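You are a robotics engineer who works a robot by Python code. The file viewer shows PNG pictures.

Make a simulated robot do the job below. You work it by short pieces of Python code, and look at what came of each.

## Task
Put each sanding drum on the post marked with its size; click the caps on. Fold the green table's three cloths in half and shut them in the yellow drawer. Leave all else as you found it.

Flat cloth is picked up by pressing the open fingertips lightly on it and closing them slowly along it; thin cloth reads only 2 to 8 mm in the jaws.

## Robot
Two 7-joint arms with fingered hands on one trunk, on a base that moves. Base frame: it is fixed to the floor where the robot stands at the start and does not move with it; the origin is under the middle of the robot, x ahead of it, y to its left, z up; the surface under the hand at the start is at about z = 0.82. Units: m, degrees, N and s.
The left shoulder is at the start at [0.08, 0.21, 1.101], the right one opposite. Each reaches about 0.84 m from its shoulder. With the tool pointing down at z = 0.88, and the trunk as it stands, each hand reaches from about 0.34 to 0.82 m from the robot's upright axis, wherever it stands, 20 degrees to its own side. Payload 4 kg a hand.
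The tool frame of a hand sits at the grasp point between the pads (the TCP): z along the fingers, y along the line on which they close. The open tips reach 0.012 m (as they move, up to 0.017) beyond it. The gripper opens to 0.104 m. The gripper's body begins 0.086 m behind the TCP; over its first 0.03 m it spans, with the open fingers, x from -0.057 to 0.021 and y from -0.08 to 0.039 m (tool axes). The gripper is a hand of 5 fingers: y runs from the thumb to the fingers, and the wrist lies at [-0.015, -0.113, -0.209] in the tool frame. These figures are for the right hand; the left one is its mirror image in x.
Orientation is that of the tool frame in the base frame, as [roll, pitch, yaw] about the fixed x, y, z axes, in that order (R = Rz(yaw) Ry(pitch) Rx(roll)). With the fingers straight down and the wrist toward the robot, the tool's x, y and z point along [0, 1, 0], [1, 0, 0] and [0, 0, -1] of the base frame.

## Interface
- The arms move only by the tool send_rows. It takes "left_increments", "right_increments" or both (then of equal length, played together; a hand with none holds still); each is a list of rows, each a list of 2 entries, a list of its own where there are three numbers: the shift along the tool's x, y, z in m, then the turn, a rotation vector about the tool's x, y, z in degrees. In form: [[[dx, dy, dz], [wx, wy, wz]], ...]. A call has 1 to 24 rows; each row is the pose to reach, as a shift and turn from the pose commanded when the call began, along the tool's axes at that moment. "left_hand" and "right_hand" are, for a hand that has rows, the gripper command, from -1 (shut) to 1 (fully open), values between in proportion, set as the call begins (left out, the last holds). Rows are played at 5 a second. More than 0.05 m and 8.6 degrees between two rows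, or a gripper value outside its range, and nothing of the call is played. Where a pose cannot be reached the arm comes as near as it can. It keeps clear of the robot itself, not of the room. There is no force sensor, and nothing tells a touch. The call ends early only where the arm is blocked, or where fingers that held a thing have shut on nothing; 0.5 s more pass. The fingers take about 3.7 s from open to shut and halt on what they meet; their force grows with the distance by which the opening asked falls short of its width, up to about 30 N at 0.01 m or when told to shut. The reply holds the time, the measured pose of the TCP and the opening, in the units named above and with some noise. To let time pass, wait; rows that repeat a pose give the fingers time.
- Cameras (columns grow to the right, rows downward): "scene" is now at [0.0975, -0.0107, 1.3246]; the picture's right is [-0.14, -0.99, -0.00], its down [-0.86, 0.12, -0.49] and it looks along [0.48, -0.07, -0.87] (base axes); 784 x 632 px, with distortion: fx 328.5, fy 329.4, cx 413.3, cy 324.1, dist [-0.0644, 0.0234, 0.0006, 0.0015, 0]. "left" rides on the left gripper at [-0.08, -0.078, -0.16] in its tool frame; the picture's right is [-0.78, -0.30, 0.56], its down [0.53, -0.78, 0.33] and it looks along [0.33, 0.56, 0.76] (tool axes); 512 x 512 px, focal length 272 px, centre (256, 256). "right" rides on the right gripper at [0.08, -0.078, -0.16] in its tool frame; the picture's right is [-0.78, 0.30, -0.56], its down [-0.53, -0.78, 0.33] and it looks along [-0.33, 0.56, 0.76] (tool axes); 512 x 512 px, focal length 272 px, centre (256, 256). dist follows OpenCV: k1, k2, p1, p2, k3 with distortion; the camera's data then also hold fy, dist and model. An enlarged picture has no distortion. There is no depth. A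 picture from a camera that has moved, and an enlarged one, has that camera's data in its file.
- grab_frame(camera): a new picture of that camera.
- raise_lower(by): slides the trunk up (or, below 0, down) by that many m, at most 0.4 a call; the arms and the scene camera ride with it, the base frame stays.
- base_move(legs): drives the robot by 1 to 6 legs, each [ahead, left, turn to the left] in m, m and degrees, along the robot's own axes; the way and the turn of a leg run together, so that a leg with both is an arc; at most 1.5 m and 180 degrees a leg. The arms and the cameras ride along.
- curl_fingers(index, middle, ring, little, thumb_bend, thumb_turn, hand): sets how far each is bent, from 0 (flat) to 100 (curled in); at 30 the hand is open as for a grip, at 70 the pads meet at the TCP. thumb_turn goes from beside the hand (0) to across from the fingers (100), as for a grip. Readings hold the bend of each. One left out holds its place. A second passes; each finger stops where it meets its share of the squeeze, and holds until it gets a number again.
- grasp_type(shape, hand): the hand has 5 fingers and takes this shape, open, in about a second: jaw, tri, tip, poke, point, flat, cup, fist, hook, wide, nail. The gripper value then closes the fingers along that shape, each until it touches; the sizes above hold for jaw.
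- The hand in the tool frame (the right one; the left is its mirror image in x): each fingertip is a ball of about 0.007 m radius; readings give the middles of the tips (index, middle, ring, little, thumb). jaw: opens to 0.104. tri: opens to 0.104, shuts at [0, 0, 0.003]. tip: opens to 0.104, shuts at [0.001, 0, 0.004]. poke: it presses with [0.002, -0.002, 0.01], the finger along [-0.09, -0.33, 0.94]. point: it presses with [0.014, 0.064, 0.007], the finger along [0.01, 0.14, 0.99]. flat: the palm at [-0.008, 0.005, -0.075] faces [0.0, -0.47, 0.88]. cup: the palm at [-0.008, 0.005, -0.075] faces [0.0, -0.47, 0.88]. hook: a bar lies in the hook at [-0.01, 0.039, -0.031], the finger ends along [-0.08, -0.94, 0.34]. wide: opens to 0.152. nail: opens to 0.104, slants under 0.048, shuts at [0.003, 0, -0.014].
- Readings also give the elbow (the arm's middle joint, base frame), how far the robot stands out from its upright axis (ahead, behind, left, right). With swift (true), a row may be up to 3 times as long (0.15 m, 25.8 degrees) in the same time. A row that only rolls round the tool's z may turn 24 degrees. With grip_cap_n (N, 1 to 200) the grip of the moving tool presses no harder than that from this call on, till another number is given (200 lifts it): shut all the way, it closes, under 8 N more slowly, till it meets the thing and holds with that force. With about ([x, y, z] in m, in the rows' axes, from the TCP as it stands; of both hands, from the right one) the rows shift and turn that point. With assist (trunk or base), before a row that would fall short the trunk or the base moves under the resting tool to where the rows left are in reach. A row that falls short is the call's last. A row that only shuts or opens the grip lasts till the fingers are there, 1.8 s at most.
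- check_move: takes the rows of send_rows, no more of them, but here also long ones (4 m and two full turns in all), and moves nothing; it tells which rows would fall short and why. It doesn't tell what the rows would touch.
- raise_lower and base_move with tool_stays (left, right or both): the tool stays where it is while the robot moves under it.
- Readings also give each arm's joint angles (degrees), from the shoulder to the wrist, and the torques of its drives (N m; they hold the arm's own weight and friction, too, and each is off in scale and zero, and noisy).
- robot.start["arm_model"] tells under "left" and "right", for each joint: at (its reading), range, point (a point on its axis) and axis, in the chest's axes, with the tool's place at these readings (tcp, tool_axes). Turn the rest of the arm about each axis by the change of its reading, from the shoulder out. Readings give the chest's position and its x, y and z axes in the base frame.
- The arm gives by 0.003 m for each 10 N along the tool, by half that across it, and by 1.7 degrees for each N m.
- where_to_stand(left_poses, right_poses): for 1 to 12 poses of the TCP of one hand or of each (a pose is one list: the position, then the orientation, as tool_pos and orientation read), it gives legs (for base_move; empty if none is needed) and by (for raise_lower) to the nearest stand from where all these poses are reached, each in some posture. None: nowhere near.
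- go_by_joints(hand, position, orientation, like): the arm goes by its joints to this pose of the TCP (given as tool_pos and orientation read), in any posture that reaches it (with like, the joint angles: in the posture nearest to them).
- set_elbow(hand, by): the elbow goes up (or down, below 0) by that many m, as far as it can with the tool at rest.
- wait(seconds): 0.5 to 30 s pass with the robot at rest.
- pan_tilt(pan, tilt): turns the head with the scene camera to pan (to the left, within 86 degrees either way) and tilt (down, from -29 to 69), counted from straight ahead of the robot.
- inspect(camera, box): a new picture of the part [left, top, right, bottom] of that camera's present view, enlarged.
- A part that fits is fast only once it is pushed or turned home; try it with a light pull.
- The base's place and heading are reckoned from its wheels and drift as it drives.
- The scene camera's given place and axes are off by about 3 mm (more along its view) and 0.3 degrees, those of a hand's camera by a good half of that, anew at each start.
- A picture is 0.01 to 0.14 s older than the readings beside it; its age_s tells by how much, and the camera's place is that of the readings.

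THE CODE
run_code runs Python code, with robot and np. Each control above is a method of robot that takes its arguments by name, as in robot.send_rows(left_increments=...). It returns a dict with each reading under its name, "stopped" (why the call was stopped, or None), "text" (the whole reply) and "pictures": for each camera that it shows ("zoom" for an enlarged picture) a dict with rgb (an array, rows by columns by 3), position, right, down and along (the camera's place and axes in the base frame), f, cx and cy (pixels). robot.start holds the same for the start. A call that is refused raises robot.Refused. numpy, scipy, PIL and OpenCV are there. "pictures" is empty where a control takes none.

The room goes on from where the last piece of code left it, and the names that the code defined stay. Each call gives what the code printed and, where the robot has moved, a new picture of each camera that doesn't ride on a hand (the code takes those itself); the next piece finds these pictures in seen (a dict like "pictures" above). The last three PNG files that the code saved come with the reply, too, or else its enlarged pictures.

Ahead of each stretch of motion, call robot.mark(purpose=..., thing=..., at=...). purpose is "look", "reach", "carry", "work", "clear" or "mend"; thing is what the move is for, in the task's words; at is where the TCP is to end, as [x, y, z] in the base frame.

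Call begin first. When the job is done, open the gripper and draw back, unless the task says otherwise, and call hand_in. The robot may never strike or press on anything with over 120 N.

Request:
begin()

```text
The code runs in /workdir/runs/start0.
time_s: 0.0
left_tool_pos: [0.4113, 0.1173, 0.8534]
left_orientation: [179.9, -0.1, 90.0]
left_grip_width: 0.1037
left_shape: jaw
left_bend: [30.0, 30.0, 30.0, 30.0, 30.0, 97.0]
left_fingertips: [[-0.0061, 0.0583, 0.0029], [0.011, 0.0594, 0.0042], [0.0283, 0.0596, 0.0005], [0.0434, 0.0572, -0.0194], [0.0003, -0.0591, 0.0021]]
left_joint angles: [-75.3, 33.7, 65.4, 127.0, -32.3, -97.4, -14.0]
left_joint torques: [-0.09, 6.18, -1.17, 3.43, 0.1, 0.82, 0.03]
left_elbow: [0.103, 0.051, 0.847]
right_tool_pos: [0.4265, -0.2297, 0.8892]
right_orientation: [180.0, 0.0, 90.1]
right_grip_width: 0.1037
right_shape: jaw
right_bend: [30.0, 30.0, 30.0, 30.0, 30.0, 97.0]
right_fingertips: [[0.006, 0.0577, 0.0031], [-0.011, 0.0586, 0.0043], [-0.0281, 0.0592, -0.0003], [-0.0435, 0.0568, -0.0185], [0.0005, -0.0591, 0.0021]]
right_joint angles: [64.5, 52.9, -68.3, 126.6, 40.9, -98.5, 36.4]
right_joint torques: [0.29, 8.34, 4.31, 2.48, -0.46, 0.72, -0.06]
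right_elbow: [0.164, -0.43, 0.914]
trunk travel left (down, up): [-0.476, 0.364]
robot x, y, heading: [0.0027, 0.0026, -0.1]
stands out: [0.5, 0.27, 0.29, 0.51]
chest position: [0.002, -0.0011, 1.1011]
chest axes: [[1.0, 0.0, -0.0018], [0.0, 1.0, 0.001], [0.0018, -0.001, 1.0]]
head pan, tilt: [-8.2, 60.7]
at 0 s; pictures: scene
```

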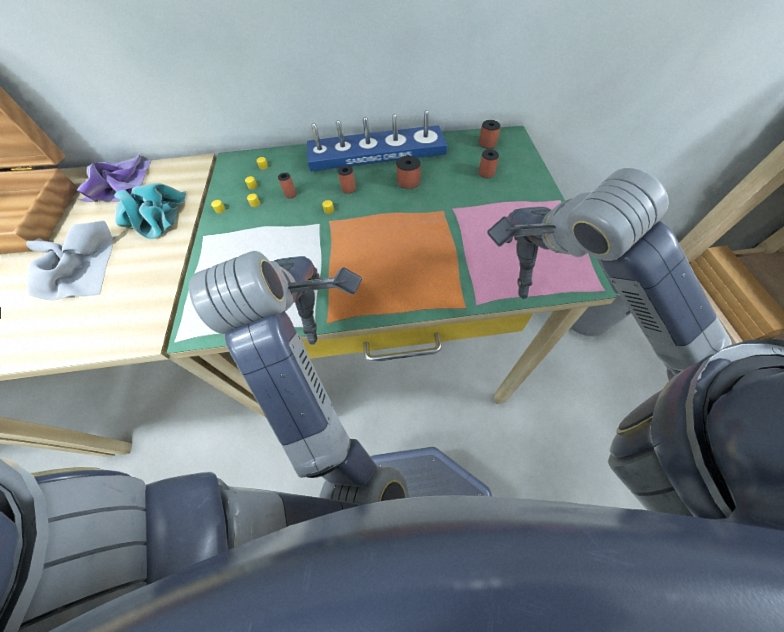

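```python
import json
print({k:(v if k not in('pictures','text') else None) for k,v in robot.start.items()})
p=robot.start['pictures']['scene']
print({k:v for k,v in p.items() if k!='rgb'})
r=robot.inspect(camera='scene',box=[290,90,470,200])
print({k:v for k,v in r['pictures']['zoom'].items() if k!='rgb'}, r['pictures']['zoom']['rgb'].shape)
r=robot.inspect(camera='scene',box=[190,130,370,240])
r=robot.inspect(camera='scene',box=[380,100,560,210])
```

```text
{'stopped': None, 'text': None, 'time_s': 0.0, 'left_tool_pos': [0.4113, 0.1173, 0.8534], 'left_orientation': [179.9, -0.1, 90.0], 'left_grip_width': 0.1037, 'left_shape': 'jaw', 'left_bend': [30.0, 30.0, 30.0, 30.0, 30.0, 97.0], 'left_fingertips': [[-0.0061, 0.0583, 0.0029], [0.011, 0.0594, 0.0042], [0.0283, 0.0596, 0.0005], [0.0434, 0.0572, -0.0194], [0.0003, -0.0591, 0.0021]], 'left_joint angles': [-75.3, 33.7, 65.4, 127.0, -32.3, -97.4, -14.0], 'left_joint torques': [-0.09, 6.18, -1.17, 3.43, 0.1, 0.82, 0.03], 'left_elbow': [0.103, 0.051, 0.847], 'right_tool_pos': [0.4265, -0.2297, 0.8892], 'right_orientation': [180.0, 0.0, 90.1], 'right_grip_width': 0.1037, 'right_shape': 'jaw', 'right_bend': [30.0, 30.0, 30.0, 30.0, 30.0, 97.0], 'right_fingertips': [[0.006, 0.0577, 0.0031], [-0.011, 0.0586, 0.0043], [-0.0281, 0.0592, -0.0003], [-0.0435, 0.0568, -0.0185], [0.0005, -0.0591, 0.0021]], 'right_joint angles': [64.5, 52.9, -68.3, 126.6, 40.9, -98.5, 36.4], 'right_joint torques': [0.29, 8.34, 4.31, 2.48, -0.46, 0.72, -0.06], 'right_elbow': [0.164, -0.43, 0.914], 'trunk travel left (down, up)': [-0.476, 0.364], 'robot x, y, heading': [0.0027, 0.0026, -0.1], 'stands out': [0.5, 0.27, 0.29, 0.51], 'chest position': [0.002, -0.0011, 1.1011], 'chest axes': [[1.0, 0.0, -0.0018], [0.0, 1.0, 0.001], [0.0018, -0.001, 1.0]],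 'head pan, tilt': [-8.2, 60.7], 'pictures': None, 'arm_model': {'left': {'at': [-75.26, 33.72, 65.42, 126.96, -32.29, -97.41, -14.03], 'range': [[-107.0, 107.0], [-66.0, 124.0], [-147.0, 147.0], [2.0, 147.0], [-164.0, 164.0], [-115.0, 115.0], [-172.0, 172.0]], 'point': [[0.0779, 0.2112, 0.07], [0.078, 0.2111, 0.0], [0.0908, 0.1627, -0.0748], [0.1015, 0.0519, -0.2539], [0.1535, 0.0849, -0.1776], [0.2937, 0.134, -0.0378], [0.3361, 0.134, -0.0934]], 'axis': [[-0.0018, 0.001, 1.0], [-0.9671, -0.2544, -0.0015], [-0.1427, 0.5377, 0.831], [-0.2108, -0.8368, 0.5052], [-0.6869, -0.2409, -0.6856], [0.1933, -0.97, 0.1471], [-0.6061, -0.0002, 0.7954]], 'slides': [False, False, False, False, False, False, False], 'tcp': [0.4083, 0.119, -0.2464], 'tool_axes': [[-0.0006, 1.0, -0.0002], [1.0, 0.0006, 0.0054], [0.0054, -0.0002, -1.0]]}, 'right': {'at': [64.47, 52.85, -68.29, 126.64, 40.85, -98.47, 36.45], 'range': [[-107.0, 107.0], [-66.0, 124.0], [-147.0, 147.0], [2.0, 147.0], [-164.0, 164.0], [-115.0, 115.0], [-172.0, 172.0]], 'point': [[0.0779, -0.2088, 0.0705], [0.078, -0.2089, 0.0005], [0.109, -0.2737, -0.0538], [0.1627, -0.4288, -0.1862], [0.1982, -0.3631, -0.1227], [0.3092, -0.2428, -0.0009], [0.3515, -0.2428, -0.0567]], 'axis': [[0.0018, -0.001, -1.0], [-0.9024, -0.431, -0.0012], [0.3446, -0.7199, -0.6025], [-0.0933, -0.6649, 0.7411], [0.5438, 0.5895, 0.5973], [0.475, -0.803, 0.36], [0.6042, 0.0001, -0.7968]], 'slides': [False, False, False, False, False, False, False], 'tcp': [0.4232, -0.2279, -0.2098], 'tool_axes': [[-0.002, 1.0, -0.0013], [1.0, 0.002, 0.003], [0.003, -0.0013, -1.0]]}}}
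{'position': array([ 0.0975, -0.0107,  1.3246]), 'right': array([-1.420e-01, -9.899e-01, -8.000e-04]), 'down': array([-0.8642,  0.1243, -0.4875]), 'along': array([ 0.4827, -0.0686, -0.8731]), 'f': 328.5, 'cx': 413.3, 'cy': 324.1, 'fy': 329.4, 'dist': array([-0.0644,  0.0234,  0.0006,  0.0015,  0.    ]), 'model': 'radial', 'age_s': 0.039}
{'position': array([ 0.0975, -0.0107,  1.3246]), 'right': array([-1.420e-01, -9.899e-01, -8.000e-04]), 'down': array([-0.8642,  0.1243, -0.4875]), 'along': array([ 0.4827, -0.0686, -0.8731]), 'f': 1382.4, 'cx': 539.3, 'cy': 1090.8, 'age_s': 0.039} (636, 784, 3)
at 0 s; pictures: 002_zoom.png, 003_zoom.png, 004_zoom.png
```

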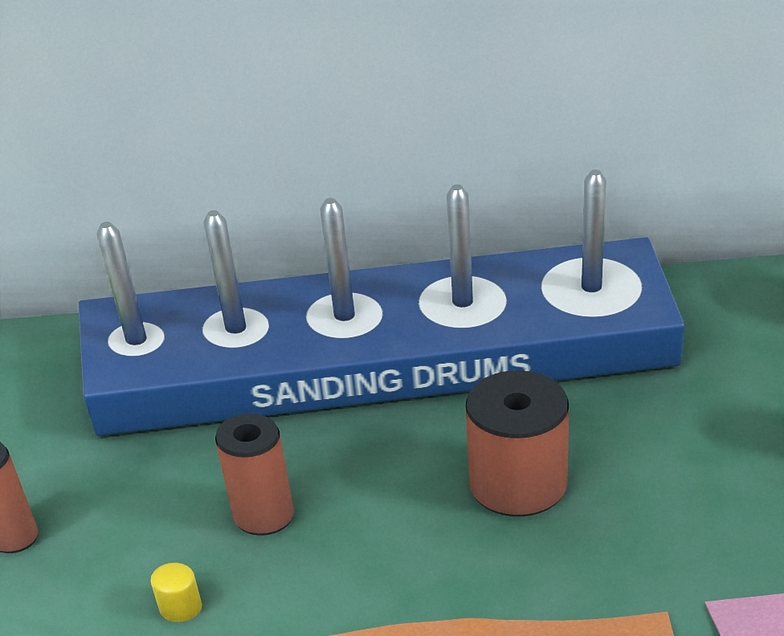

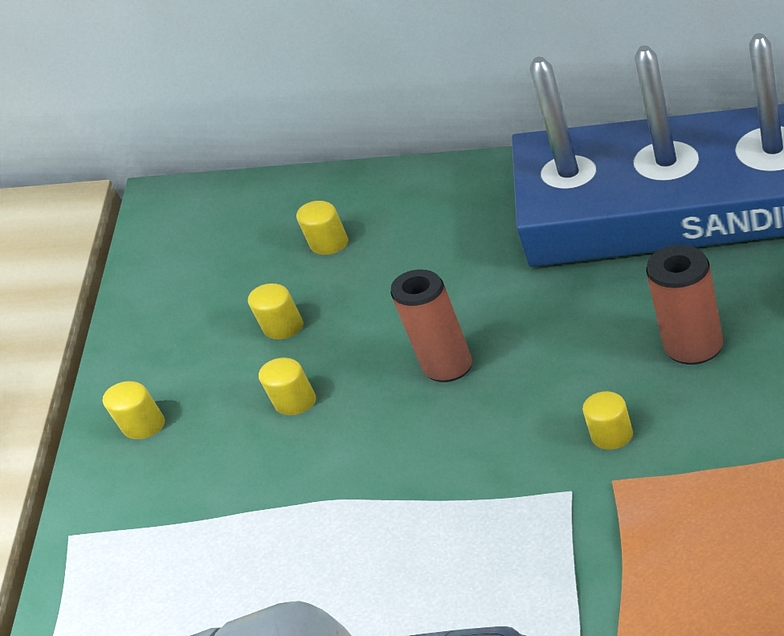

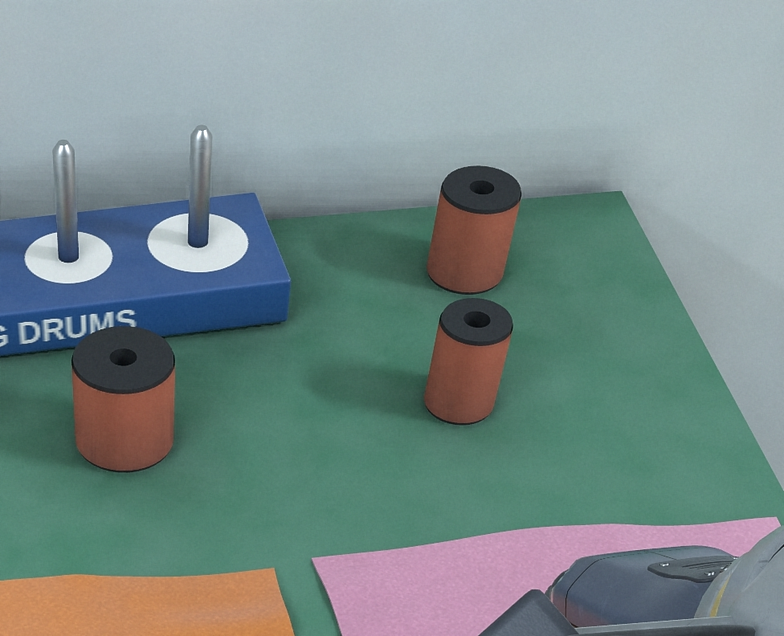

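```python
import cv2, numpy as np
from PIL import Image
from scipy.spatial.transform import Rotation as Rot
from scipy.optimize import least_squares
np.set_printoptions(precision=4,suppress=True,linewidth=160)
def ray(p,u,v):
    fx=p['f']; fy=p.get('fy',fx)
    if 'dist' in p and p['dist'] is not None:
        K=np.array([[fx,0,p['cx']],[0,fy,p['cy']],[0,0,1.]])
        x,y=cv2.undistortPointsIter(np.array([[[u,v]]],float),K,np.array(p['dist'],float),None,None,(3,50,1e-9))[0,0]
    else:
        x=(u-p['cx'])/fx; y=(v-p['cy'])/fy
    d=x*np.array(p['right'])+y*np.array(p['down'])+np.array(p['along'])
    return np.array(p['position'],float),d/np.linalg.norm(d)
def onz(p,u,v,z):
    o,d=ray(p,u,v); return o+d*(z-o[2])/d[2]
def proj(p,X):
    X=np.atleast_2d(np.array(X,float))-np.array(p['position'])
    c=np.stack([X@np.array(p['right']),X@np.array(p['down']),X@np.array(p['along'])],1)
    x=c[:,0]/c[:,2]; y=c[:,1]/c[:,2]
    if 'dist' in p and p['dist'] is not None:
        k1,k2,p1,p2,k3=p['dist']; r2=x*x+y*y; k=1+k1*r2+k2*r2*r2+k3*r2**3
        x,y=x*k+2*p1*x*y+p2*(r2+2*x*x), y*k+p1*(r2+2*y*y)+2*p2*x*y
    return np.stack([p['f']*x+p['cx'],p.get('fy',p['f'])*y+p['cy']],1)
def tri(obs):
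    A=np.zeros((3,3));b=np.zeros(3);rs=[]
    for p,u,v in obs:
        o,d=ray(p,u,v);M=np.eye(3)-np.outer(d,d);A+=M;b+=M@o;rs.append((o,M))
    X=np.linalg.solve(A,b)
    return X,[float(np.linalg.norm(M@(X-o))) for o,M in rs]
def save(p,name,scale=1):
    im=p['rgb'] if isinstance(p,dict) else p
    if scale!=1: im=cv2.resize(im,None,fx=scale,fy=scale,interpolation=cv2.INTER_CUBIC)
    Image.fromarray(im).save(name)
def grab(c):
    r=robot.grab_frame(camera=c); return r['pictures'][c]
def zoom(c,box):
    return robot.inspect(camera=c,box=[int(b) for b in box])['pictures']['zoom']
def info(p): print({k:v for k,v in p.items() if k!='rgb'},p['rgb'].shape)
S0=robot.start['pictures']['scene']
L0=grab('left');R0=grab('right')
info(L0);info(R0)
save(L0,'l.png',1.5);save(R0,'r.png',1.5)
save(S0,'s.png',2)
```

```text
{'position': array([0.3335, 0.038 , 1.0132]), 'right': array([-0.2929, -0.7759, -0.5588]), 'down': array([-0.7773,  0.5336, -0.3333]), 'along': array([ 0.5567,  0.3367, -0.7593]), 'f': 271.6, 'cx': 256.0, 'cy': 256.0, 'age_s': 0.048} (512, 512, 3)
{'position': array([ 0.3496, -0.1492,  1.049 ]), 'right': array([ 0.2992, -0.7752,  0.5563]), 'down': array([-0.7746, -0.5378, -0.3328]), 'along': array([ 0.5572, -0.3314, -0.7614]), 'f': 271.6, 'cx': 256.0, 'cy': 256.0, 'age_s': 0.023} (512, 512, 3)
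at 0 s; pictures: l.png, r.png, s.png
```

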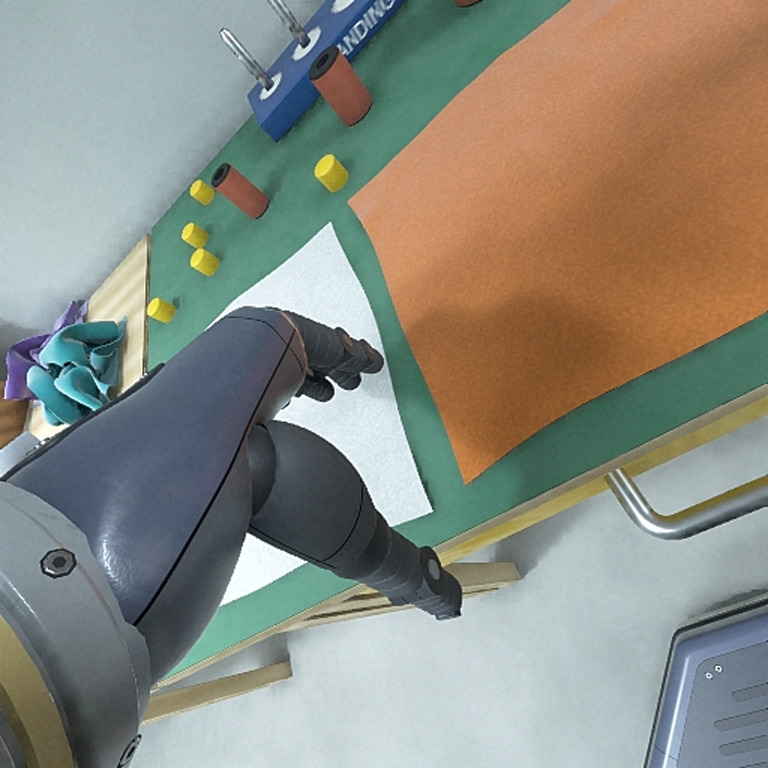

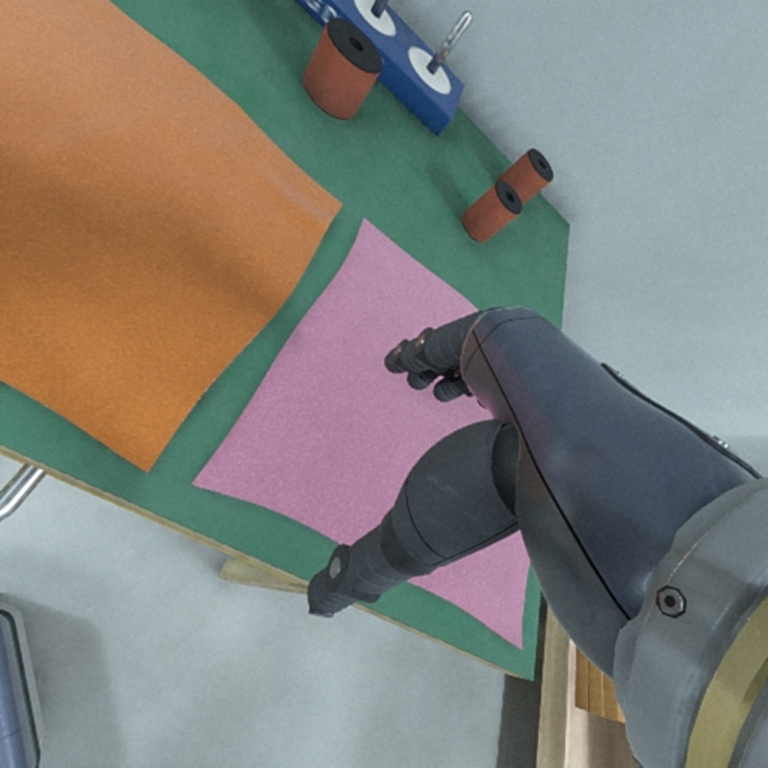

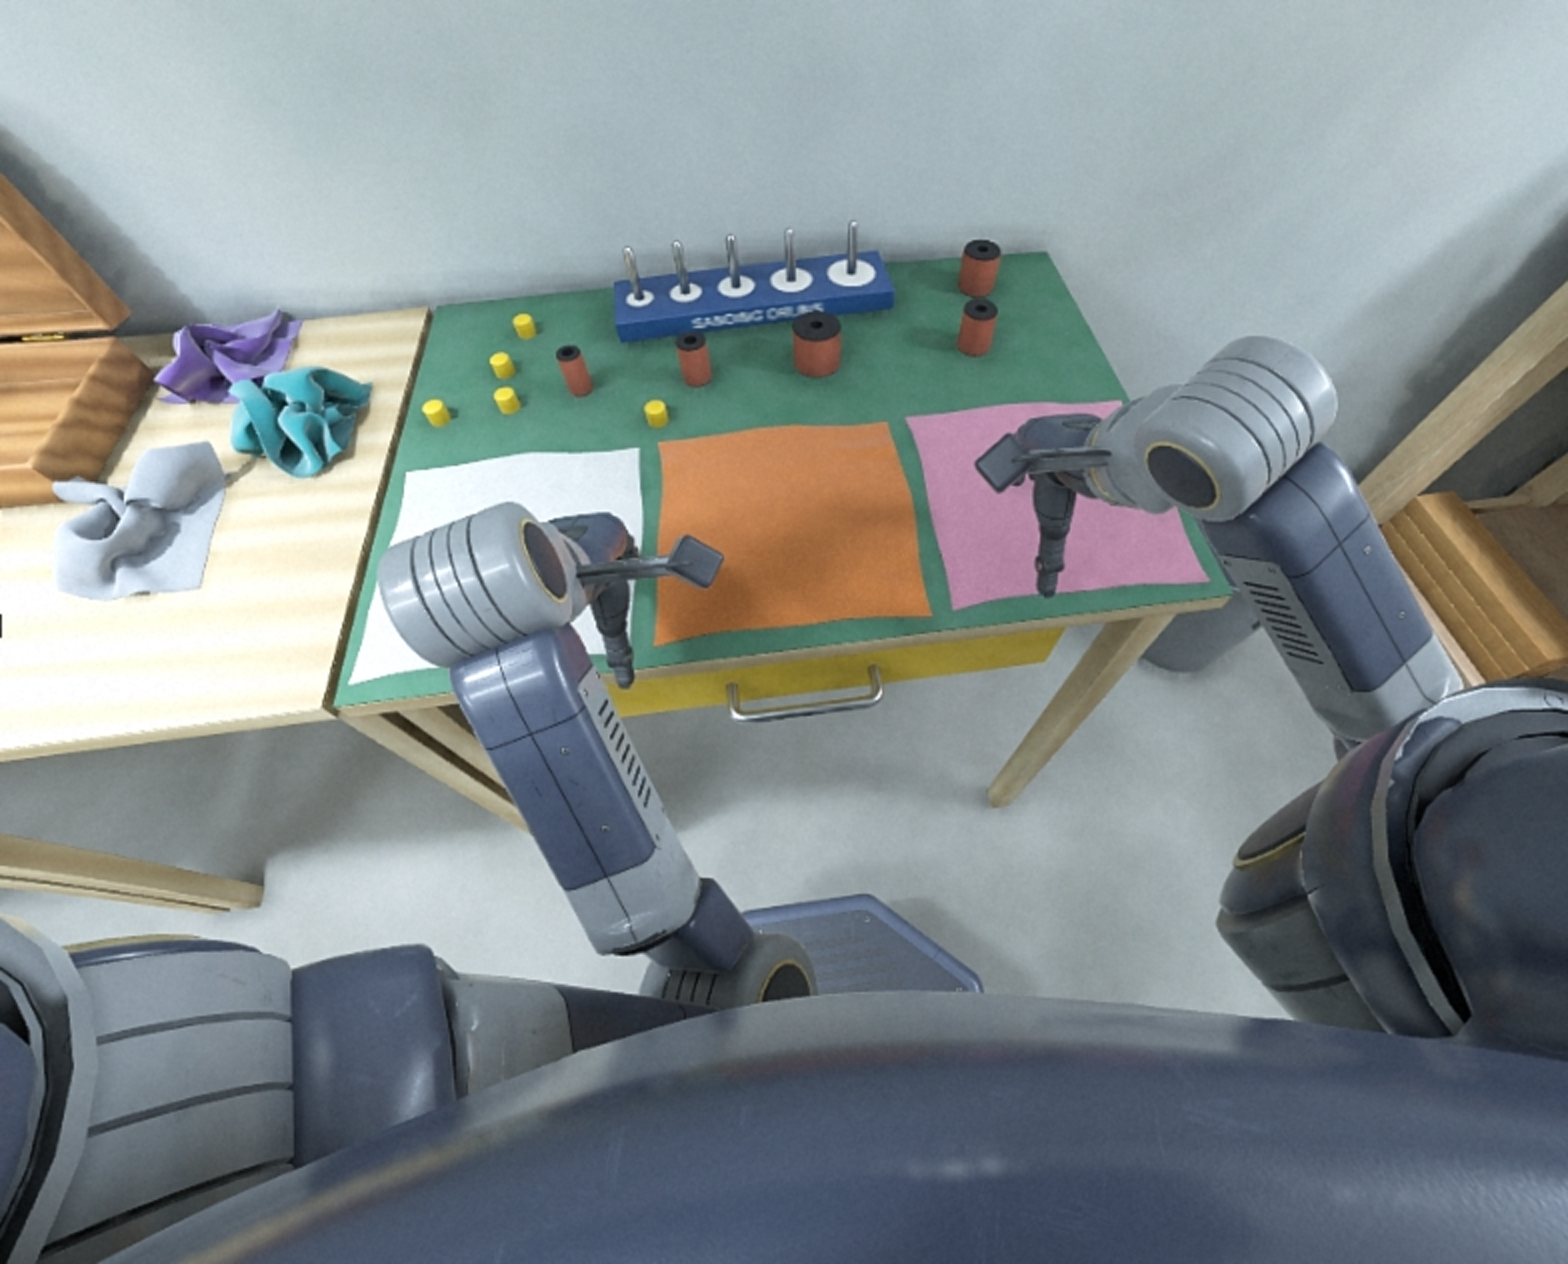

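```python
def S2(u,v): return (S0,(u+.5)/2-.5,(v+.5)/2-.5)
def L15(u,v): return (L0,u/1.5,v/1.5)
def R15(u,v): return (R0,u/1.5,v/1.5)
for n,o in dict(or_nl=[S2(655,645),L15(465,484)],or_fl=[S2(659,441),L15(348,203)],or_fr=[S2(887,423),R15(342,206)],or_nr=[S2(931,616),R15(149,472)],
  pk_fl=[S2(906,417),R15(364,218)],pk_nl=[S2(953,609),R15(193,484)],pk_nr=[S2(1209,583),R15(522,649)],wh_fr=[S2(639,448),L15(331,222)],
  tab_fr=[S2(1046,252),R15(570,225)],tab_nr=[S2(1231,596),R15(534,680)],post1=[S2(627,247),L15(224,31)],post5=[S2(853,222),R15(468,13)],
  big=[S2(816,324),R15(355,44)],d4=[S2(982,250),R15(540,166)],d3=[S2(980,307),R15(508,197)],d1=[S2(568,352),L15(221,176)],d2=[S2(691,341),L15(324,63)]).items():
    X,r=tri(o);print(n,X,np.array(r))
```

```text
or_nl [0.3897 0.0955 0.8399] [0.0005 0.0005]
or_fl [0.6643 0.0965 0.813 ] [0.0015 0.0015]
or_fr [ 0.648  -0.1554  0.818 ] [0.0012 0.0012]
or_nr [ 0.3926 -0.1481  0.8252] [0.0015 0.0015]
pk_fl [ 0.6473 -0.1757  0.8242] [0.0016 0.0016]
pk_nl [ 0.3955 -0.1682  0.8283] [0.0011 0.0011]
pk_nr [ 0.393  -0.4155  0.8255] [0.0007 0.0007]
wh_fr [0.6498 0.1161 0.8195] [0.0008 0.0008]
tab_fr [ 0.95   -0.4359  0.8214] [0.0001 0.0001]
tab_nr [ 0.3785 -0.4335  0.8223] [0.0013 0.0013]
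post1 [0.8759 0.1095 0.912 ] [0.0007 0.0007]
post5 [ 0.8856 -0.1517  0.9113] [0.0023 0.0023]
big [ 0.7575 -0.0911  0.8703] [0.0021 0.0021]
d4 [ 0.8901 -0.3193  0.8649] [0.0007 0.0007]
d3 [ 0.7798 -0.2874  0.861 ] [0.0009 0.0009]
d1 [0.7548 0.1833 0.8699] [0.002 0.002]
d2 [0.7527 0.0478 0.8698] [0.0008 0.0008]
at 0 s; pictures: none, as the robot has not moved
```

```python
Za=zoom('scene',[300,95,400,176]);Zb=zoom('scene',[370,90,470,195]);Zc=zoom('scene',[280,290,560,400])
for z in (Za,Zb,Zc): info(z)
```

```text
{'position': array([ 0.0975, -0.0107,  1.3246]), 'right': array([-0.142 , -0.9899, -0.0008]), 'down': array([-0.8642,  0.1243, -0.4875]), 'along': array([ 0.4827, -0.0686, -0.8731]), 'f': 2404.1, 'cx': 871.9, 'cy': 1731.5, 'age_s': 0.039} (636, 784, 3)
{'position': array([ 0.0975, -0.0107,  1.3246]), 'right': array([-0.142 , -0.9899, -0.0008]), 'down': array([-0.8642,  0.1243, -0.4875]), 'along': array([ 0.4827, -0.0686, -0.8731]), 'f': 1887.0, 'cx': 353.8, 'cy': 1383.1, 'age_s': 0.039} (636, 784, 3)
{'position': array([ 0.0975, -0.0107,  1.3246]), 'right': array([-0.142 , -0.9899, -0.0008]), 'down': array([-0.8642,  0.1243, -0.4875]), 'along': array([ 0.4827, -0.0686, -0.8731]), 'f': 906.8, 'cx': 373.6, 'cy': 259.7, 'age_s': 0.039} (636, 784, 3)
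at 0 s; pictures: 007_zoom.png, 008_zoom.png, 009_zoom.png
```

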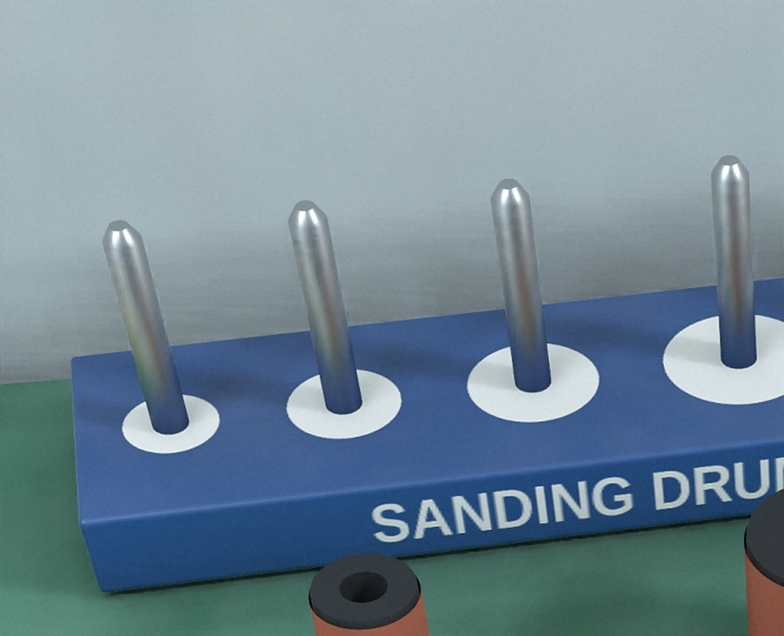

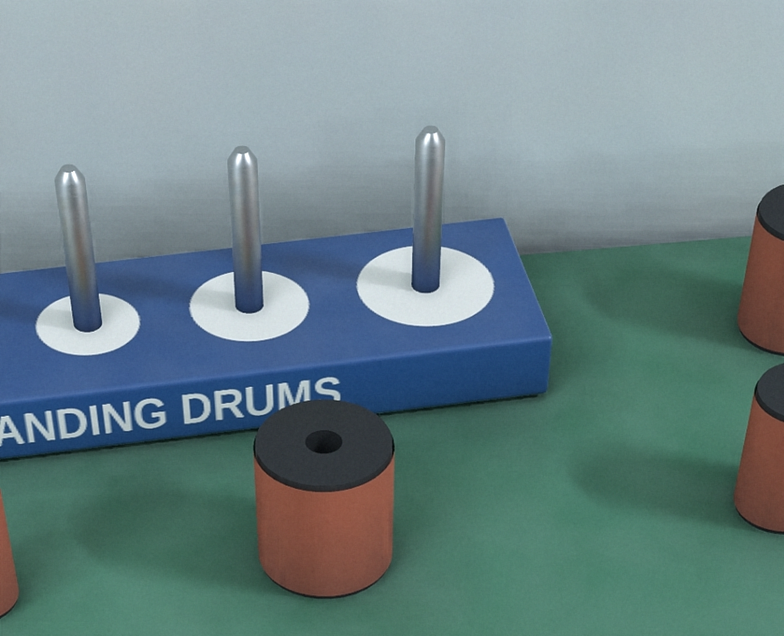

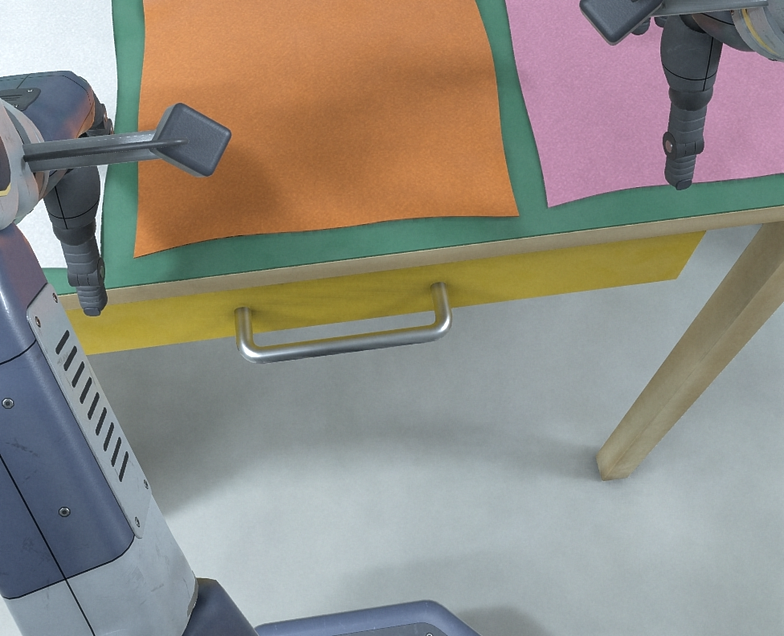

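```python
ZT=0.82
def line_dist_z(p,u,v,xy):
    # height at which ray passes closest to vertical line through xy
    o,d=ray(p,u,v); t=np.dot(np.array(xy)-o[:2],d[:2])/np.dot(d[:2],d[:2]); return o+t*d
b=onz(Za,103,592,ZT);print('rack bottom L',b,'top',line_dist_z(Za,81,523,b[:2]))
b=onz(Zb,547,392,ZT);print('rack bottom R',b,'top',line_dist_z(Zb,552,337,b[:2]))
zr=0.85
print('rack corners',onz(Za,71,357,zr),onz(Za,81,523,zr),onz(Zb,552,337,zr),onz(Zb,502,218,zr))
for p,c,l,r,t in [(Za,(171,423.5),(122,428),(220,419),(120,225)),(Za,(344,403.5),(286,407),(402,400),(304,205)),(Za,(533.5,382.5),(467,385),(600,380),(509,183)),(Zb,(249.5,305.5),(189,306),(310,305),(242,149)),(Zb,(425.5,286),(356,286),(495,286),(431,129))]:
    C=onz(p,*c,zr);print(C,'dia',np.linalg.norm(onz(p,*l,zr)-onz(p,*r,zr)),'top',line_dist_z(p,*t,C[:2]))
print('table near edge',onz(Zc,110,290,ZT),onz(Zc,780,208,ZT))
# drawer
for u,v in [(243,313),(438,288),(705,231),(678,279),(90,355)]:
    o,d=ray(Zc,u,v); print([ (x,o+d*(x-o[0])/d[0]) for x in (0.378,0.385)])
print('handle',tri([(Zc,243,313),L15(613,472)]),tri([(Zc,252,353),L15(662,528)]))
print('base front',onz(S0,435,448,0.2),onz(S0,435,448,0.3),onz(S0,435,448,0.1))
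print('base',tri([S2(868,896),R15(18,608)]))
print('leg foot',onz(Zc,610,478,0))
```

```text
rack bottom L [0.8348 0.138  0.82  ] top [0.8348 0.1381 0.8444]
rack bottom R [ 0.8514 -0.203   0.82  ] top [ 0.8514 -0.203   0.8445]
rack corners [0.9156 0.1412 0.85  ] [0.8262 0.1364 0.85  ] [ 0.8428 -0.2008  0.85  ] [ 0.9312 -0.1958  0.85  ]
[0.8741 0.1083 0.85  ] dia 0.03153135096094533 top [0.8742 0.1078 0.9123]
[0.8769 0.0523 0.85  ] dia 0.03772909210906605 top [0.8768 0.0525 0.9123]
[ 0.8794 -0.0099  0.85  ] dia 0.043704766626671956 top [ 0.8794 -0.0101  0.9126]
[ 0.8829 -0.0784  0.85  ] dia 0.051166982990644934 top [ 0.8829 -0.0785  0.9125]
[ 0.886  -0.1543  0.85  ] dia 0.05928342926500618 top [ 0.886  -0.1545  0.9127]
table near edge [0.3785 0.116  0.82  ] [ 0.3769 -0.3206  0.82  ]
[(0.378, array([0.378 , 0.0397, 0.7655])), (0.385, array([0.385 , 0.041 , 0.7516]))]
[(0.378, array([ 0.378 , -0.0957,  0.7654])), (0.385, array([ 0.385 , -0.0978,  0.7515]))]
[(0.378, array([ 0.378 , -0.2766,  0.7993])), (0.385, array([ 0.385 , -0.2832,  0.7862]))]
[(0.378, array([ 0.378 , -0.2788,  0.7296])), (0.385, array([ 0.385 , -0.2855,  0.7148]))]
[(0.378, array([0.378 , 0.1526, 0.7305])), (0.385, array([0.385 , 0.1567, 0.7157]))]
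handle (array([0.3847, 0.0413, 0.7519]), [0.00035560316920955546, 0.000355603169209608]) (array([0.3501, 0.0368, 0.7595]), [0.0003928889919838798, 0.0003928889919839026])
base front [ 0.2522 -0.1034  0.2   ] [ 0.2384 -0.0951  0.3   ] [ 0.266  -0.1116  0.1   ]
base (array([ 0.2626, -0.105 ,  0.1337]), [0.0003190113459606224, 0.0003190113459606728])
leg foot [ 0.4152 -0.4075  0.    ]
at 0 s; pictures: none, as the robot has not moved
```

```python
for i in range(4):
    r=robot.grab_frame(camera='right')
    print({k:v for k,v in r.items() if k not in('pictures',)}); p=r['pictures']['right'];print(p['position'],p['along'],p['right'])
print(robot.where_to_stand(left_poses=[[0.885,0.11,0.96,180,0,85],[0.886,0.052,0.96,180,0,80],[0.886,0.052,0.88,180,0,80],[0.68,0.1,0.835,180,0,90]],right_poses=[[0.888,-0.01,0.96,180,0,105],[0.888,-0.01,0.88,180,0,105],[0.89,-0.32,0.85,180,0,90]])['text'])
import inspect as _i
print([m for m in dir(robot) if not m.startswith('_')])
```

```text
{'stopped': None, 'text': 'taken', 'taken': ''}
[ 0.3496 -0.1492  1.049 ] [ 0.5572 -0.3314 -0.7614] [ 0.2992 -0.7752  0.5563]
{'stopped': None, 'text': 'taken', 'taken': ''}
[ 0.3496 -0.1492  1.049 ] [ 0.5572 -0.3314 -0.7614] [ 0.2992 -0.7752  0.5563]
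{'stopped': None, 'text': 'taken', 'taken': ''}
[ 0.3496 -0.1492  1.049 ] [ 0.5572 -0.3314 -0.7614] [ 0.2992 -0.7752  0.5563]
{'stopped': None, 'text': 'taken', 'taken': ''}
[ 0.3496 -0.1492  1.049 ] [ 0.5572 -0.3314 -0.7614] [ 0.2992 -0.7752  0.5563]
legs: [[0.3, 0.0, 0.0]]
by: 0.0
['Refused', 'start']
at 0 s; pictures: scene
```

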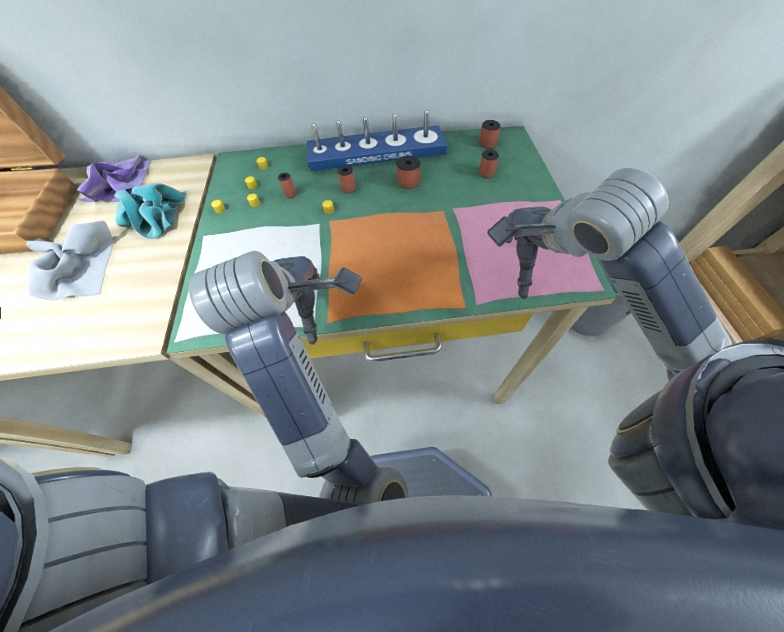

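```python
AM=robot.start['arm_model']
def R_of(o): return Rot.from_euler('xyz',o,degrees=True).as_matrix()
def o_of(R): return Rot.from_matrix(R).as_euler('xyz',degrees=True)
def down(yaw): return R_of([180,0,yaw])
def fk(h,q):
    m=AM[h];R=np.eye(3);t=np.zeros(3);pts=[]
    for i in range(7):
        a=np.array(m['axis'][i]);a=a/np.linalg.norm(a);p=np.array(m['point'][i])
        pts.append(R@p+t)
        Ri=Rot.from_rotvec(a*np.radians(q[i]-m['at'][i])).as_matrix()
        t=R@(p-Ri@p)+t;R=R@Ri
    return R@np.array(m['tcp'])+t,R@np.array(m['tool_axes']).T,np.array(pts)
ST=dict(robot.start)
def upd(r):
    for k,v in r.items():
        if k not in('pictures','text'): ST[k]=v
    return r
def cur(h): return np.array(ST[h+'_tool_pos']),R_of(ST[h+'_orientation'])
def rel(P0,R0,P,R): return [list(map(float,R0.T@(np.array(P)-P0))),list(map(float,Rot.from_matrix(R0.T@R).as_rotvec(degrees=True)))]
def chk(h,poses,off=(0,0,0)):
    P0,R0=cur(h)
    rows=[rel(P0,R0,np.array(P)-off,R) for P,R in poses]
    return robot.check_move(**{h+'_increments':rows})
for bx in (0.16,0.19):
    off=np.array([bx,0,0.07])
    print(bx)
    print(chk('right',[([0.78,-0.287,0.92],down(85)),([0.78,-0.287,0.85],down(85)),([0.888,-0.01,0.96],down(105)),([0.888,-0.01,0.875],down(105)),([0.89,-0.32,0.93],down(85)),([0.89,-0.32,0.85],down(85)),([0.895,-0.155,0.96],down(95)),([0.68,0.10,0.835],down(120)),([0.73,0.26,0.835],down(130))],off)['text'])
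    print(chk('left',[([0.753,0.048,0.92],down(80)),([0.753,0.048,0.85],down(80)),([0.886,0.052,0.96],down(80)),([0.886,0.052,0.875],down(80)),([0.71,0.33,0.835],down(90)),([0.888,-0.01,0.92],down(75))],off)['text'])
```

```text
0.16
right hand would fall short: row 9 (row 9: the arm would meet the other arm; short by 0.145 m and 9.0 degrees; the last pose is in reach with the trunk moved by -0.05 m; with assist the robot looks for a place from which the rows are in reach)
right fingertips at the last pose, as now bent (base frame): [[0.61, 0.303, 0.763], [0.621, 0.29, 0.762], [0.632, 0.277, 0.766], [0.64, 0.265, 0.785], [0.524, 0.223, 0.764]]
every row is in reach
left fingertips at the last pose, as now bent (base frame): [[0.782, -0.03, 0.848], [0.787, -0.014, 0.847], [0.792, 0.003, 0.851], [0.793, 0.018, 0.87], [0.67, 0.006, 0.849]]
0.19
right hand would fall short: row 9 (row 9: the arm would meet the other arm; short by 0.153 m and 10.0 degrees; the last pose is in reach with the trunk moved by -0.05 m; with assist the robot looks for a place from which the rows are in reach)
right fingertips at the last pose, as now bent (base frame): [[0.58, 0.303, 0.763], [0.591, 0.29, 0.762], [0.602, 0.277, 0.766], [0.61, 0.265, 0.785], [0.494, 0.223, 0.764]]
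every row is in reach
left fingertips at the last pose, as now bent (base frame): [[0.752, -0.03, 0.848], [0.757, -0.014, 0.847], [0.762, 0.003, 0.851], [0.763, 0.018, 0.87], [0.64, 0.006, 0.849]]
at 0 s; pictures: scene
```

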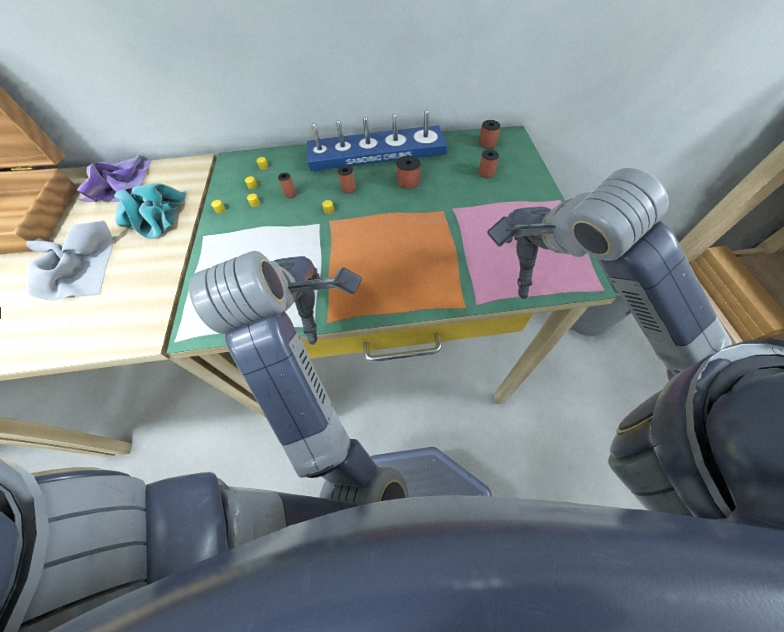

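```python
def zoom_at(c,p,X,half):
    u,v=proj(p,X)[0];H,W=p['rgb'].shape[:2]
    hw=half*W/H
    u=np.clip(u,hw,W-hw);v=np.clip(v,half,H-half)
    z=zoom(c,[round(u-hw),round(v-half),round(u+hw),round(v+half)]);z['cam']=c;return z
V0=dict(
 s_rack=zoom_at('scene',S0,[0.85,-0.02,0.86],60),
 s_left=zoom_at('scene',S0,[0.77,0.22,0.84],56),
 s_right=zoom_at('scene',S0,[0.83,-0.28,0.85],53),
 l_a=zoom_at('left',L0,[0.82,0.06,0.86],65),
 l_b=zoom_at('left',L0,[0.74,0.24,0.84],65),
 r_a=zoom_at('right',R0,[0.82,-0.13,0.86],65),
 r_b=zoom_at('right',R0,[0.83,-0.30,0.85],45))
def mosaic(ims,name,cols=2,w=None):
    ims=[i['rgb'] if isinstance(i,dict) else i for i in ims]
    if w: ims=[cv2.resize(i,(w,int(i.shape[0]*w/i.shape[1])),interpolation=cv2.INTER_AREA) for i in ims]
    H=max(i.shape[0] for i in ims);W=max(i.shape[1] for i in ims)
    rows=-(-len(ims)//cols);M=np.zeros((H*rows,W*cols,3),np.uint8)
    for k,i in enumerate(ims): M[k//cols*H:k//cols*H+i.shape[0],k%cols*W:k%cols*W+i.shape[1]]=i
    Image.fromarray(M).save(name)
mosaic([V0[k] for k in ('l_a','l_b','r_a','r_b')],'m.png')
info(V0['l_a'])
```

```text
{'position': array([0.3335, 0.038 , 1.0132]), 'right': array([-0.2929, -0.7759, -0.5588]), 'down': array([-0.7773,  0.5336, -0.3333]), 'along': array([ 0.5567,  0.3367, -0.7593]), 'f': 1069.9, 'cx': 456.9, 'cy': 1008.2, 'age_s': 0.048, 'cam': 'left'} (512, 512, 3)
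at 0 s; pictures: m.png
```

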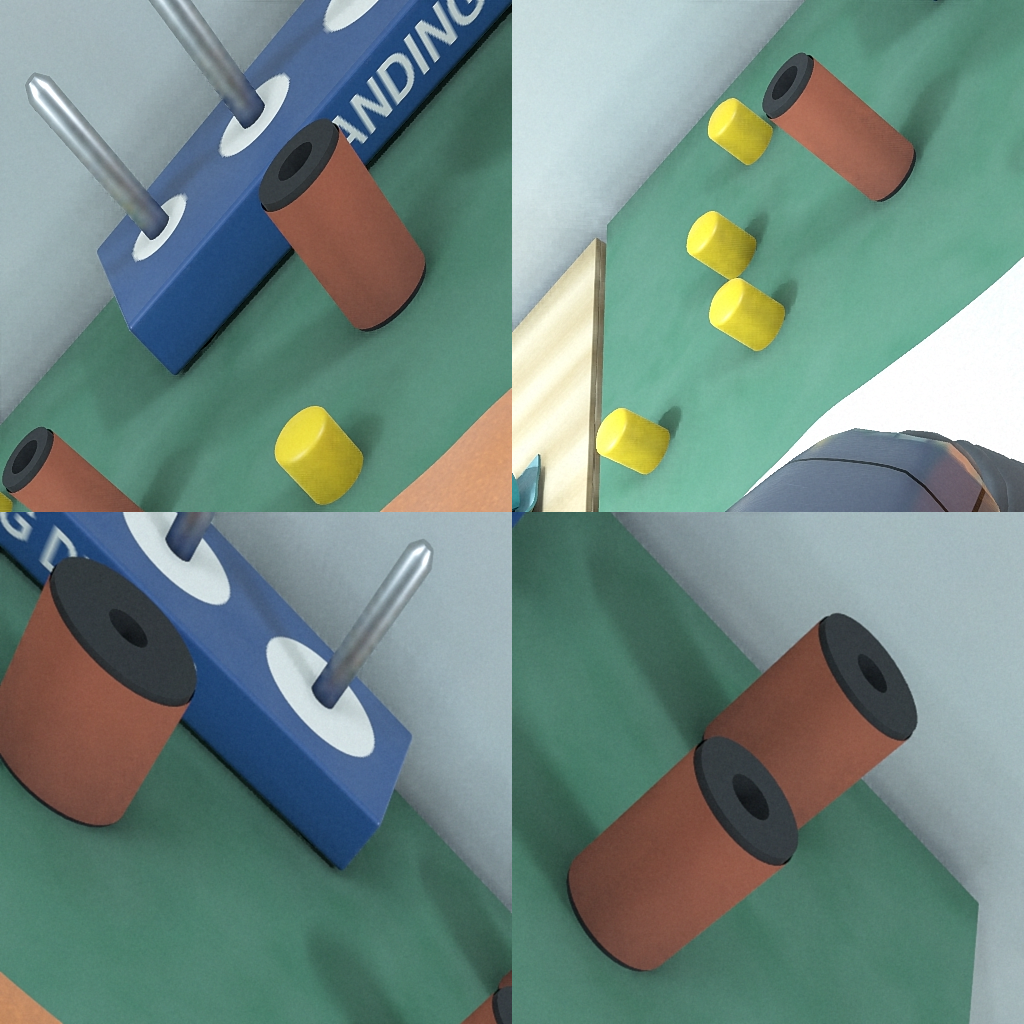

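```python
from scipy.ndimage import map_coordinates, gaussian_filter
def chan(p,kind):
    key='_ch'+kind
    if key not in p:
        im=p['rgb'].astype(np.float32);im=gaussian_filter(im,(0.7,0.7,0));R,G,B=im[...,0],im[...,1],im[...,2];s=R+G+B+30
        if kind=='red': c=np.clip((R-np.maximum(G,B))/s/0.12,0,1.0)
        elif kind=='yel': c=np.clip((np.minimum(R,G)-B)/s/0.25,0,1.0)
        elif kind=='wht': c=np.minimum(R,G)/130.
        elif kind=='drk': c=-np.log(s)*2
        p[key]=c
    return p[key]
def basis(ax):
    ax=np.array(ax,float);ax/=np.linalg.norm(ax);a=np.array([1.,0,0])-ax*ax[0];a/=np.linalg.norm(a);return a,np.cross(ax,a),ax
def contour(cam,C,r,h,mode,ax=(0,0,1),n=14):
    # C bottom centre. returns 3D points and points nudged to the outside
    a,b,w=basis(ax);C=np.array(C,float);d=cam-C;ph=np.arctan2(d@b,d@a);D=np.hypot(d@a,d@b);al=np.arccos(min(r/D,0.999))
    rad=lambda t:np.cos(t)[:,None]*a+np.sin(t)[:,None]*b
    tan=lambda t:-np.sin(t)[:,None]*a+np.cos(t)[:,None]*b
    P=[];T=[]
    if mode=='disk':
        t=np.linspace(0,2*np.pi,2*n,endpoint=False);return C+w*h+r*rad(t),tan(t)
    s=np.linspace(0.15,0.85,n)
    for sg in (1,-1):
        t=np.full(n,ph+sg*al);P.append(C+r*rad(t)+s[:,None]*h*w);T.append(np.tile(w*sg,(n,1)))
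    if mode!='side':
        t=ph+np.linspace(-al,al,n)*0.85;P.append(C+r*rad(t));T.append(tan(t))
        if mode=='band': P.append(C+r*rad(t)+h*w);T.append(-tan(t))
        else:
            t=ph+np.pi+np.linspace(-1,1,n)*(np.pi-al)*0.8;P.append(C+(r-0.0005)*rad(t)+(h-0.0004)*w);T.append(tan(t))
    return np.vstack(P),np.vstack(T)
def find_edges(p,pc,P,T,kind,wmm,thr=0.04):
    # p: picture; pc: camera used to project
    uv=proj(pc,P);t=proj(pc,P+T*1e-4)-uv;t/=np.linalg.norm(t,axis=1)[:,None]+1e-12
    nrm=np.stack([-t[:,1],t[:,0]],1)  # outward
    dep=(P-pc['position'])@pc['along'];w=max(3,wmm*1e-3*p['f']/np.median(dep))
    s=np.arange(-w,w+.01,0.5);c=chan(p,kind);H,W=c.shape;pr=0
    for k in (-1.5,0,1.5):
        q=uv[:,None,:]+s[None,:,None]*nrm[:,None,:]+k*t[:,None,:]-PIX0
        pr=pr+map_coordinates(c,[q[...,1],q[...,0]],order=1,mode='nearest')/3
    g=-np.gradient(gaussian_filter(pr,(0,2)),0.5,axis=1)
    i=np.argmax(g*(1-0.4*(s/w)**2),1);ok=(g[np.arange(len(P)),i]>thr)&(i>0)&(i<len(s)-1)&(dep>0.02)
    off=np.zeros(len(P))
    for j in np.where(ok)[0]:
        lo,hi=max(0,i[j]-4),min(len(s),i[j]+5);ww=np.clip(g[j,lo:hi]-0.4*g[j,i[j]],0,None);off[j]=(ww*s[lo:hi]).sum()/ww.sum()
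    e=uv+off[:,None]*nrm
    ok&=(e[:,0]>3)&(e[:,0]<W-4)&(e[:,1]>3)&(e[:,1]<H-4)
    return e,nrm,ok,dep
PIX0=0.5
def camfix(p,d,G=None):
    q={k:p[k] for k in ('f','cx','cy','fy','dist') if k in p}
    A=np.stack([p['right'],p['down'],p['along']],1).astype(float);U,_,Vt=np.linalg.svd(A);A=U@Vt
    pos=np.array(p['position'])+A@d[:3];A=A@Rot.from_rotvec(d[3:6]).as_matrix()
    if G is not None:
        Rg=Rot.from_rotvec(G[3:6]).as_matrix();pos=pos+G[:3];A=Rg@A
    q.update(position=pos,right=A[:,0],down=A[:,1],along=A[:,2]);return q
def draw(p,pc,PL,col=(0,255,255)):
    im=(p['rgb'] if isinstance(p,dict) else p).copy()
    for P in PL:
        for u,v in proj(pc,P):
            if abs(u)<5000 and abs(v)<5000: cv2.circle(im,(int((u-PIX0)*16),int((v-PIX0)*16)),20,col,-1,cv2.LINE_AA,4)
    return im
# scene model
PAR=dict(zt=0.82,hr=0.0245,hd=0.05,m=0.002,rc=0.0105,hc=0.022,rh=0.0068)
OBJ=dict(d1=[0.7548,0.1833,0.0128],d2=[0.7527,0.0478,0.0155],d3=[0.775,-0.286,0.0185],d4=[0.885,-0.317,0.022],d5=[0.7575,-0.0911,0.026])
for k,(u,v) in dict(c1=(656,407),c2=(506,394),c3=(434,407),c4=(501,360),c5=(524,320)).items():
    X=onz(*S2(u,v),0.842);OBJ[k]=[X[0],X[1],0]
for k,(p,c,r) in dict(p1=(Za,(171,423.5),.016),p2=(Za,(344,403.5),.019),p3=(Za,(533.5,382.5),.022),p4=(Zb,(249.5,305.5),.0258),p5=(Zb,(425.5,286),.030)).items():
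    X=onz(p,*c,0.8445);OBJ[k]=[X[0],X[1],r]
def feats(name,o,par,cam):
    z=par['zt']
    if name[0]=='d': return [contour(cam,[o[0],o[1],z+par['m']],o[2],par['hd']-2*par['m'],'band')+('red',),contour(cam,[o[0],o[1],z],par['rh'],par['hd'],'disk',n=8)+('drk',)]
    if name[0]=='c': return [contour(cam,[o[0],o[1],z],par['rc'],par['hc'],'solid',n=10)+('yel',)]
    if name[0]=='p': return [contour(cam,[o[0],o[1],z],o[2],par['hr'],'disk')+('wht',)]
print(OBJ)
ims=[]
for k,p in V0.items():
    ims.append(draw(p,p,[f[0] for n,o in OBJ.items() for f in feats(n,o,PAR,p['position'])]))
mosaic(ims,'m.png',3,512)
```

```text
{'d1': [0.7548, 0.1833, 0.0128], 'd2': [0.7527, 0.0478, 0.0155], 'd3': [0.775, -0.286, 0.0185], 'd4': [0.885, -0.317, 0.022], 'd5': [0.7575, -0.0911, 0.026], 'c1': [np.float64(0.6849864379872451), np.float64(0.09176961175512298), 0], 'c2': [np.float64(0.7344000863634694), np.float64(0.25825937137421123), 0], 'c3': [np.float64(0.7268615868231911), np.float64(0.33683341713390935), 0], 'c4': [np.float64(0.7956447274314677), np.float64(0.27088810535792274), 0], 'c5': [np.float64(0.8683468772319404), np.float64(0.25150498803434845), 0], 'p1': [np.float64(0.8831003553530977), np.float64(0.10969079217673762), 0.016], 'p2': [np.float64(0.8858944536635366), np.float64(0.05301014879995063), 0.019], 'p3': [np.float64(0.8884935638407823), np.float64(-0.009907046763606051), 0.022], 'p4': [np.float64(0.8919835497762971), np.float64(-0.07921878106034165), 0.0258], 'p5': [np.float64(0.8951582068270358), np.float64(-0.15600938428358196), 0.03]}
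at 0 s; pictures: m.png
```

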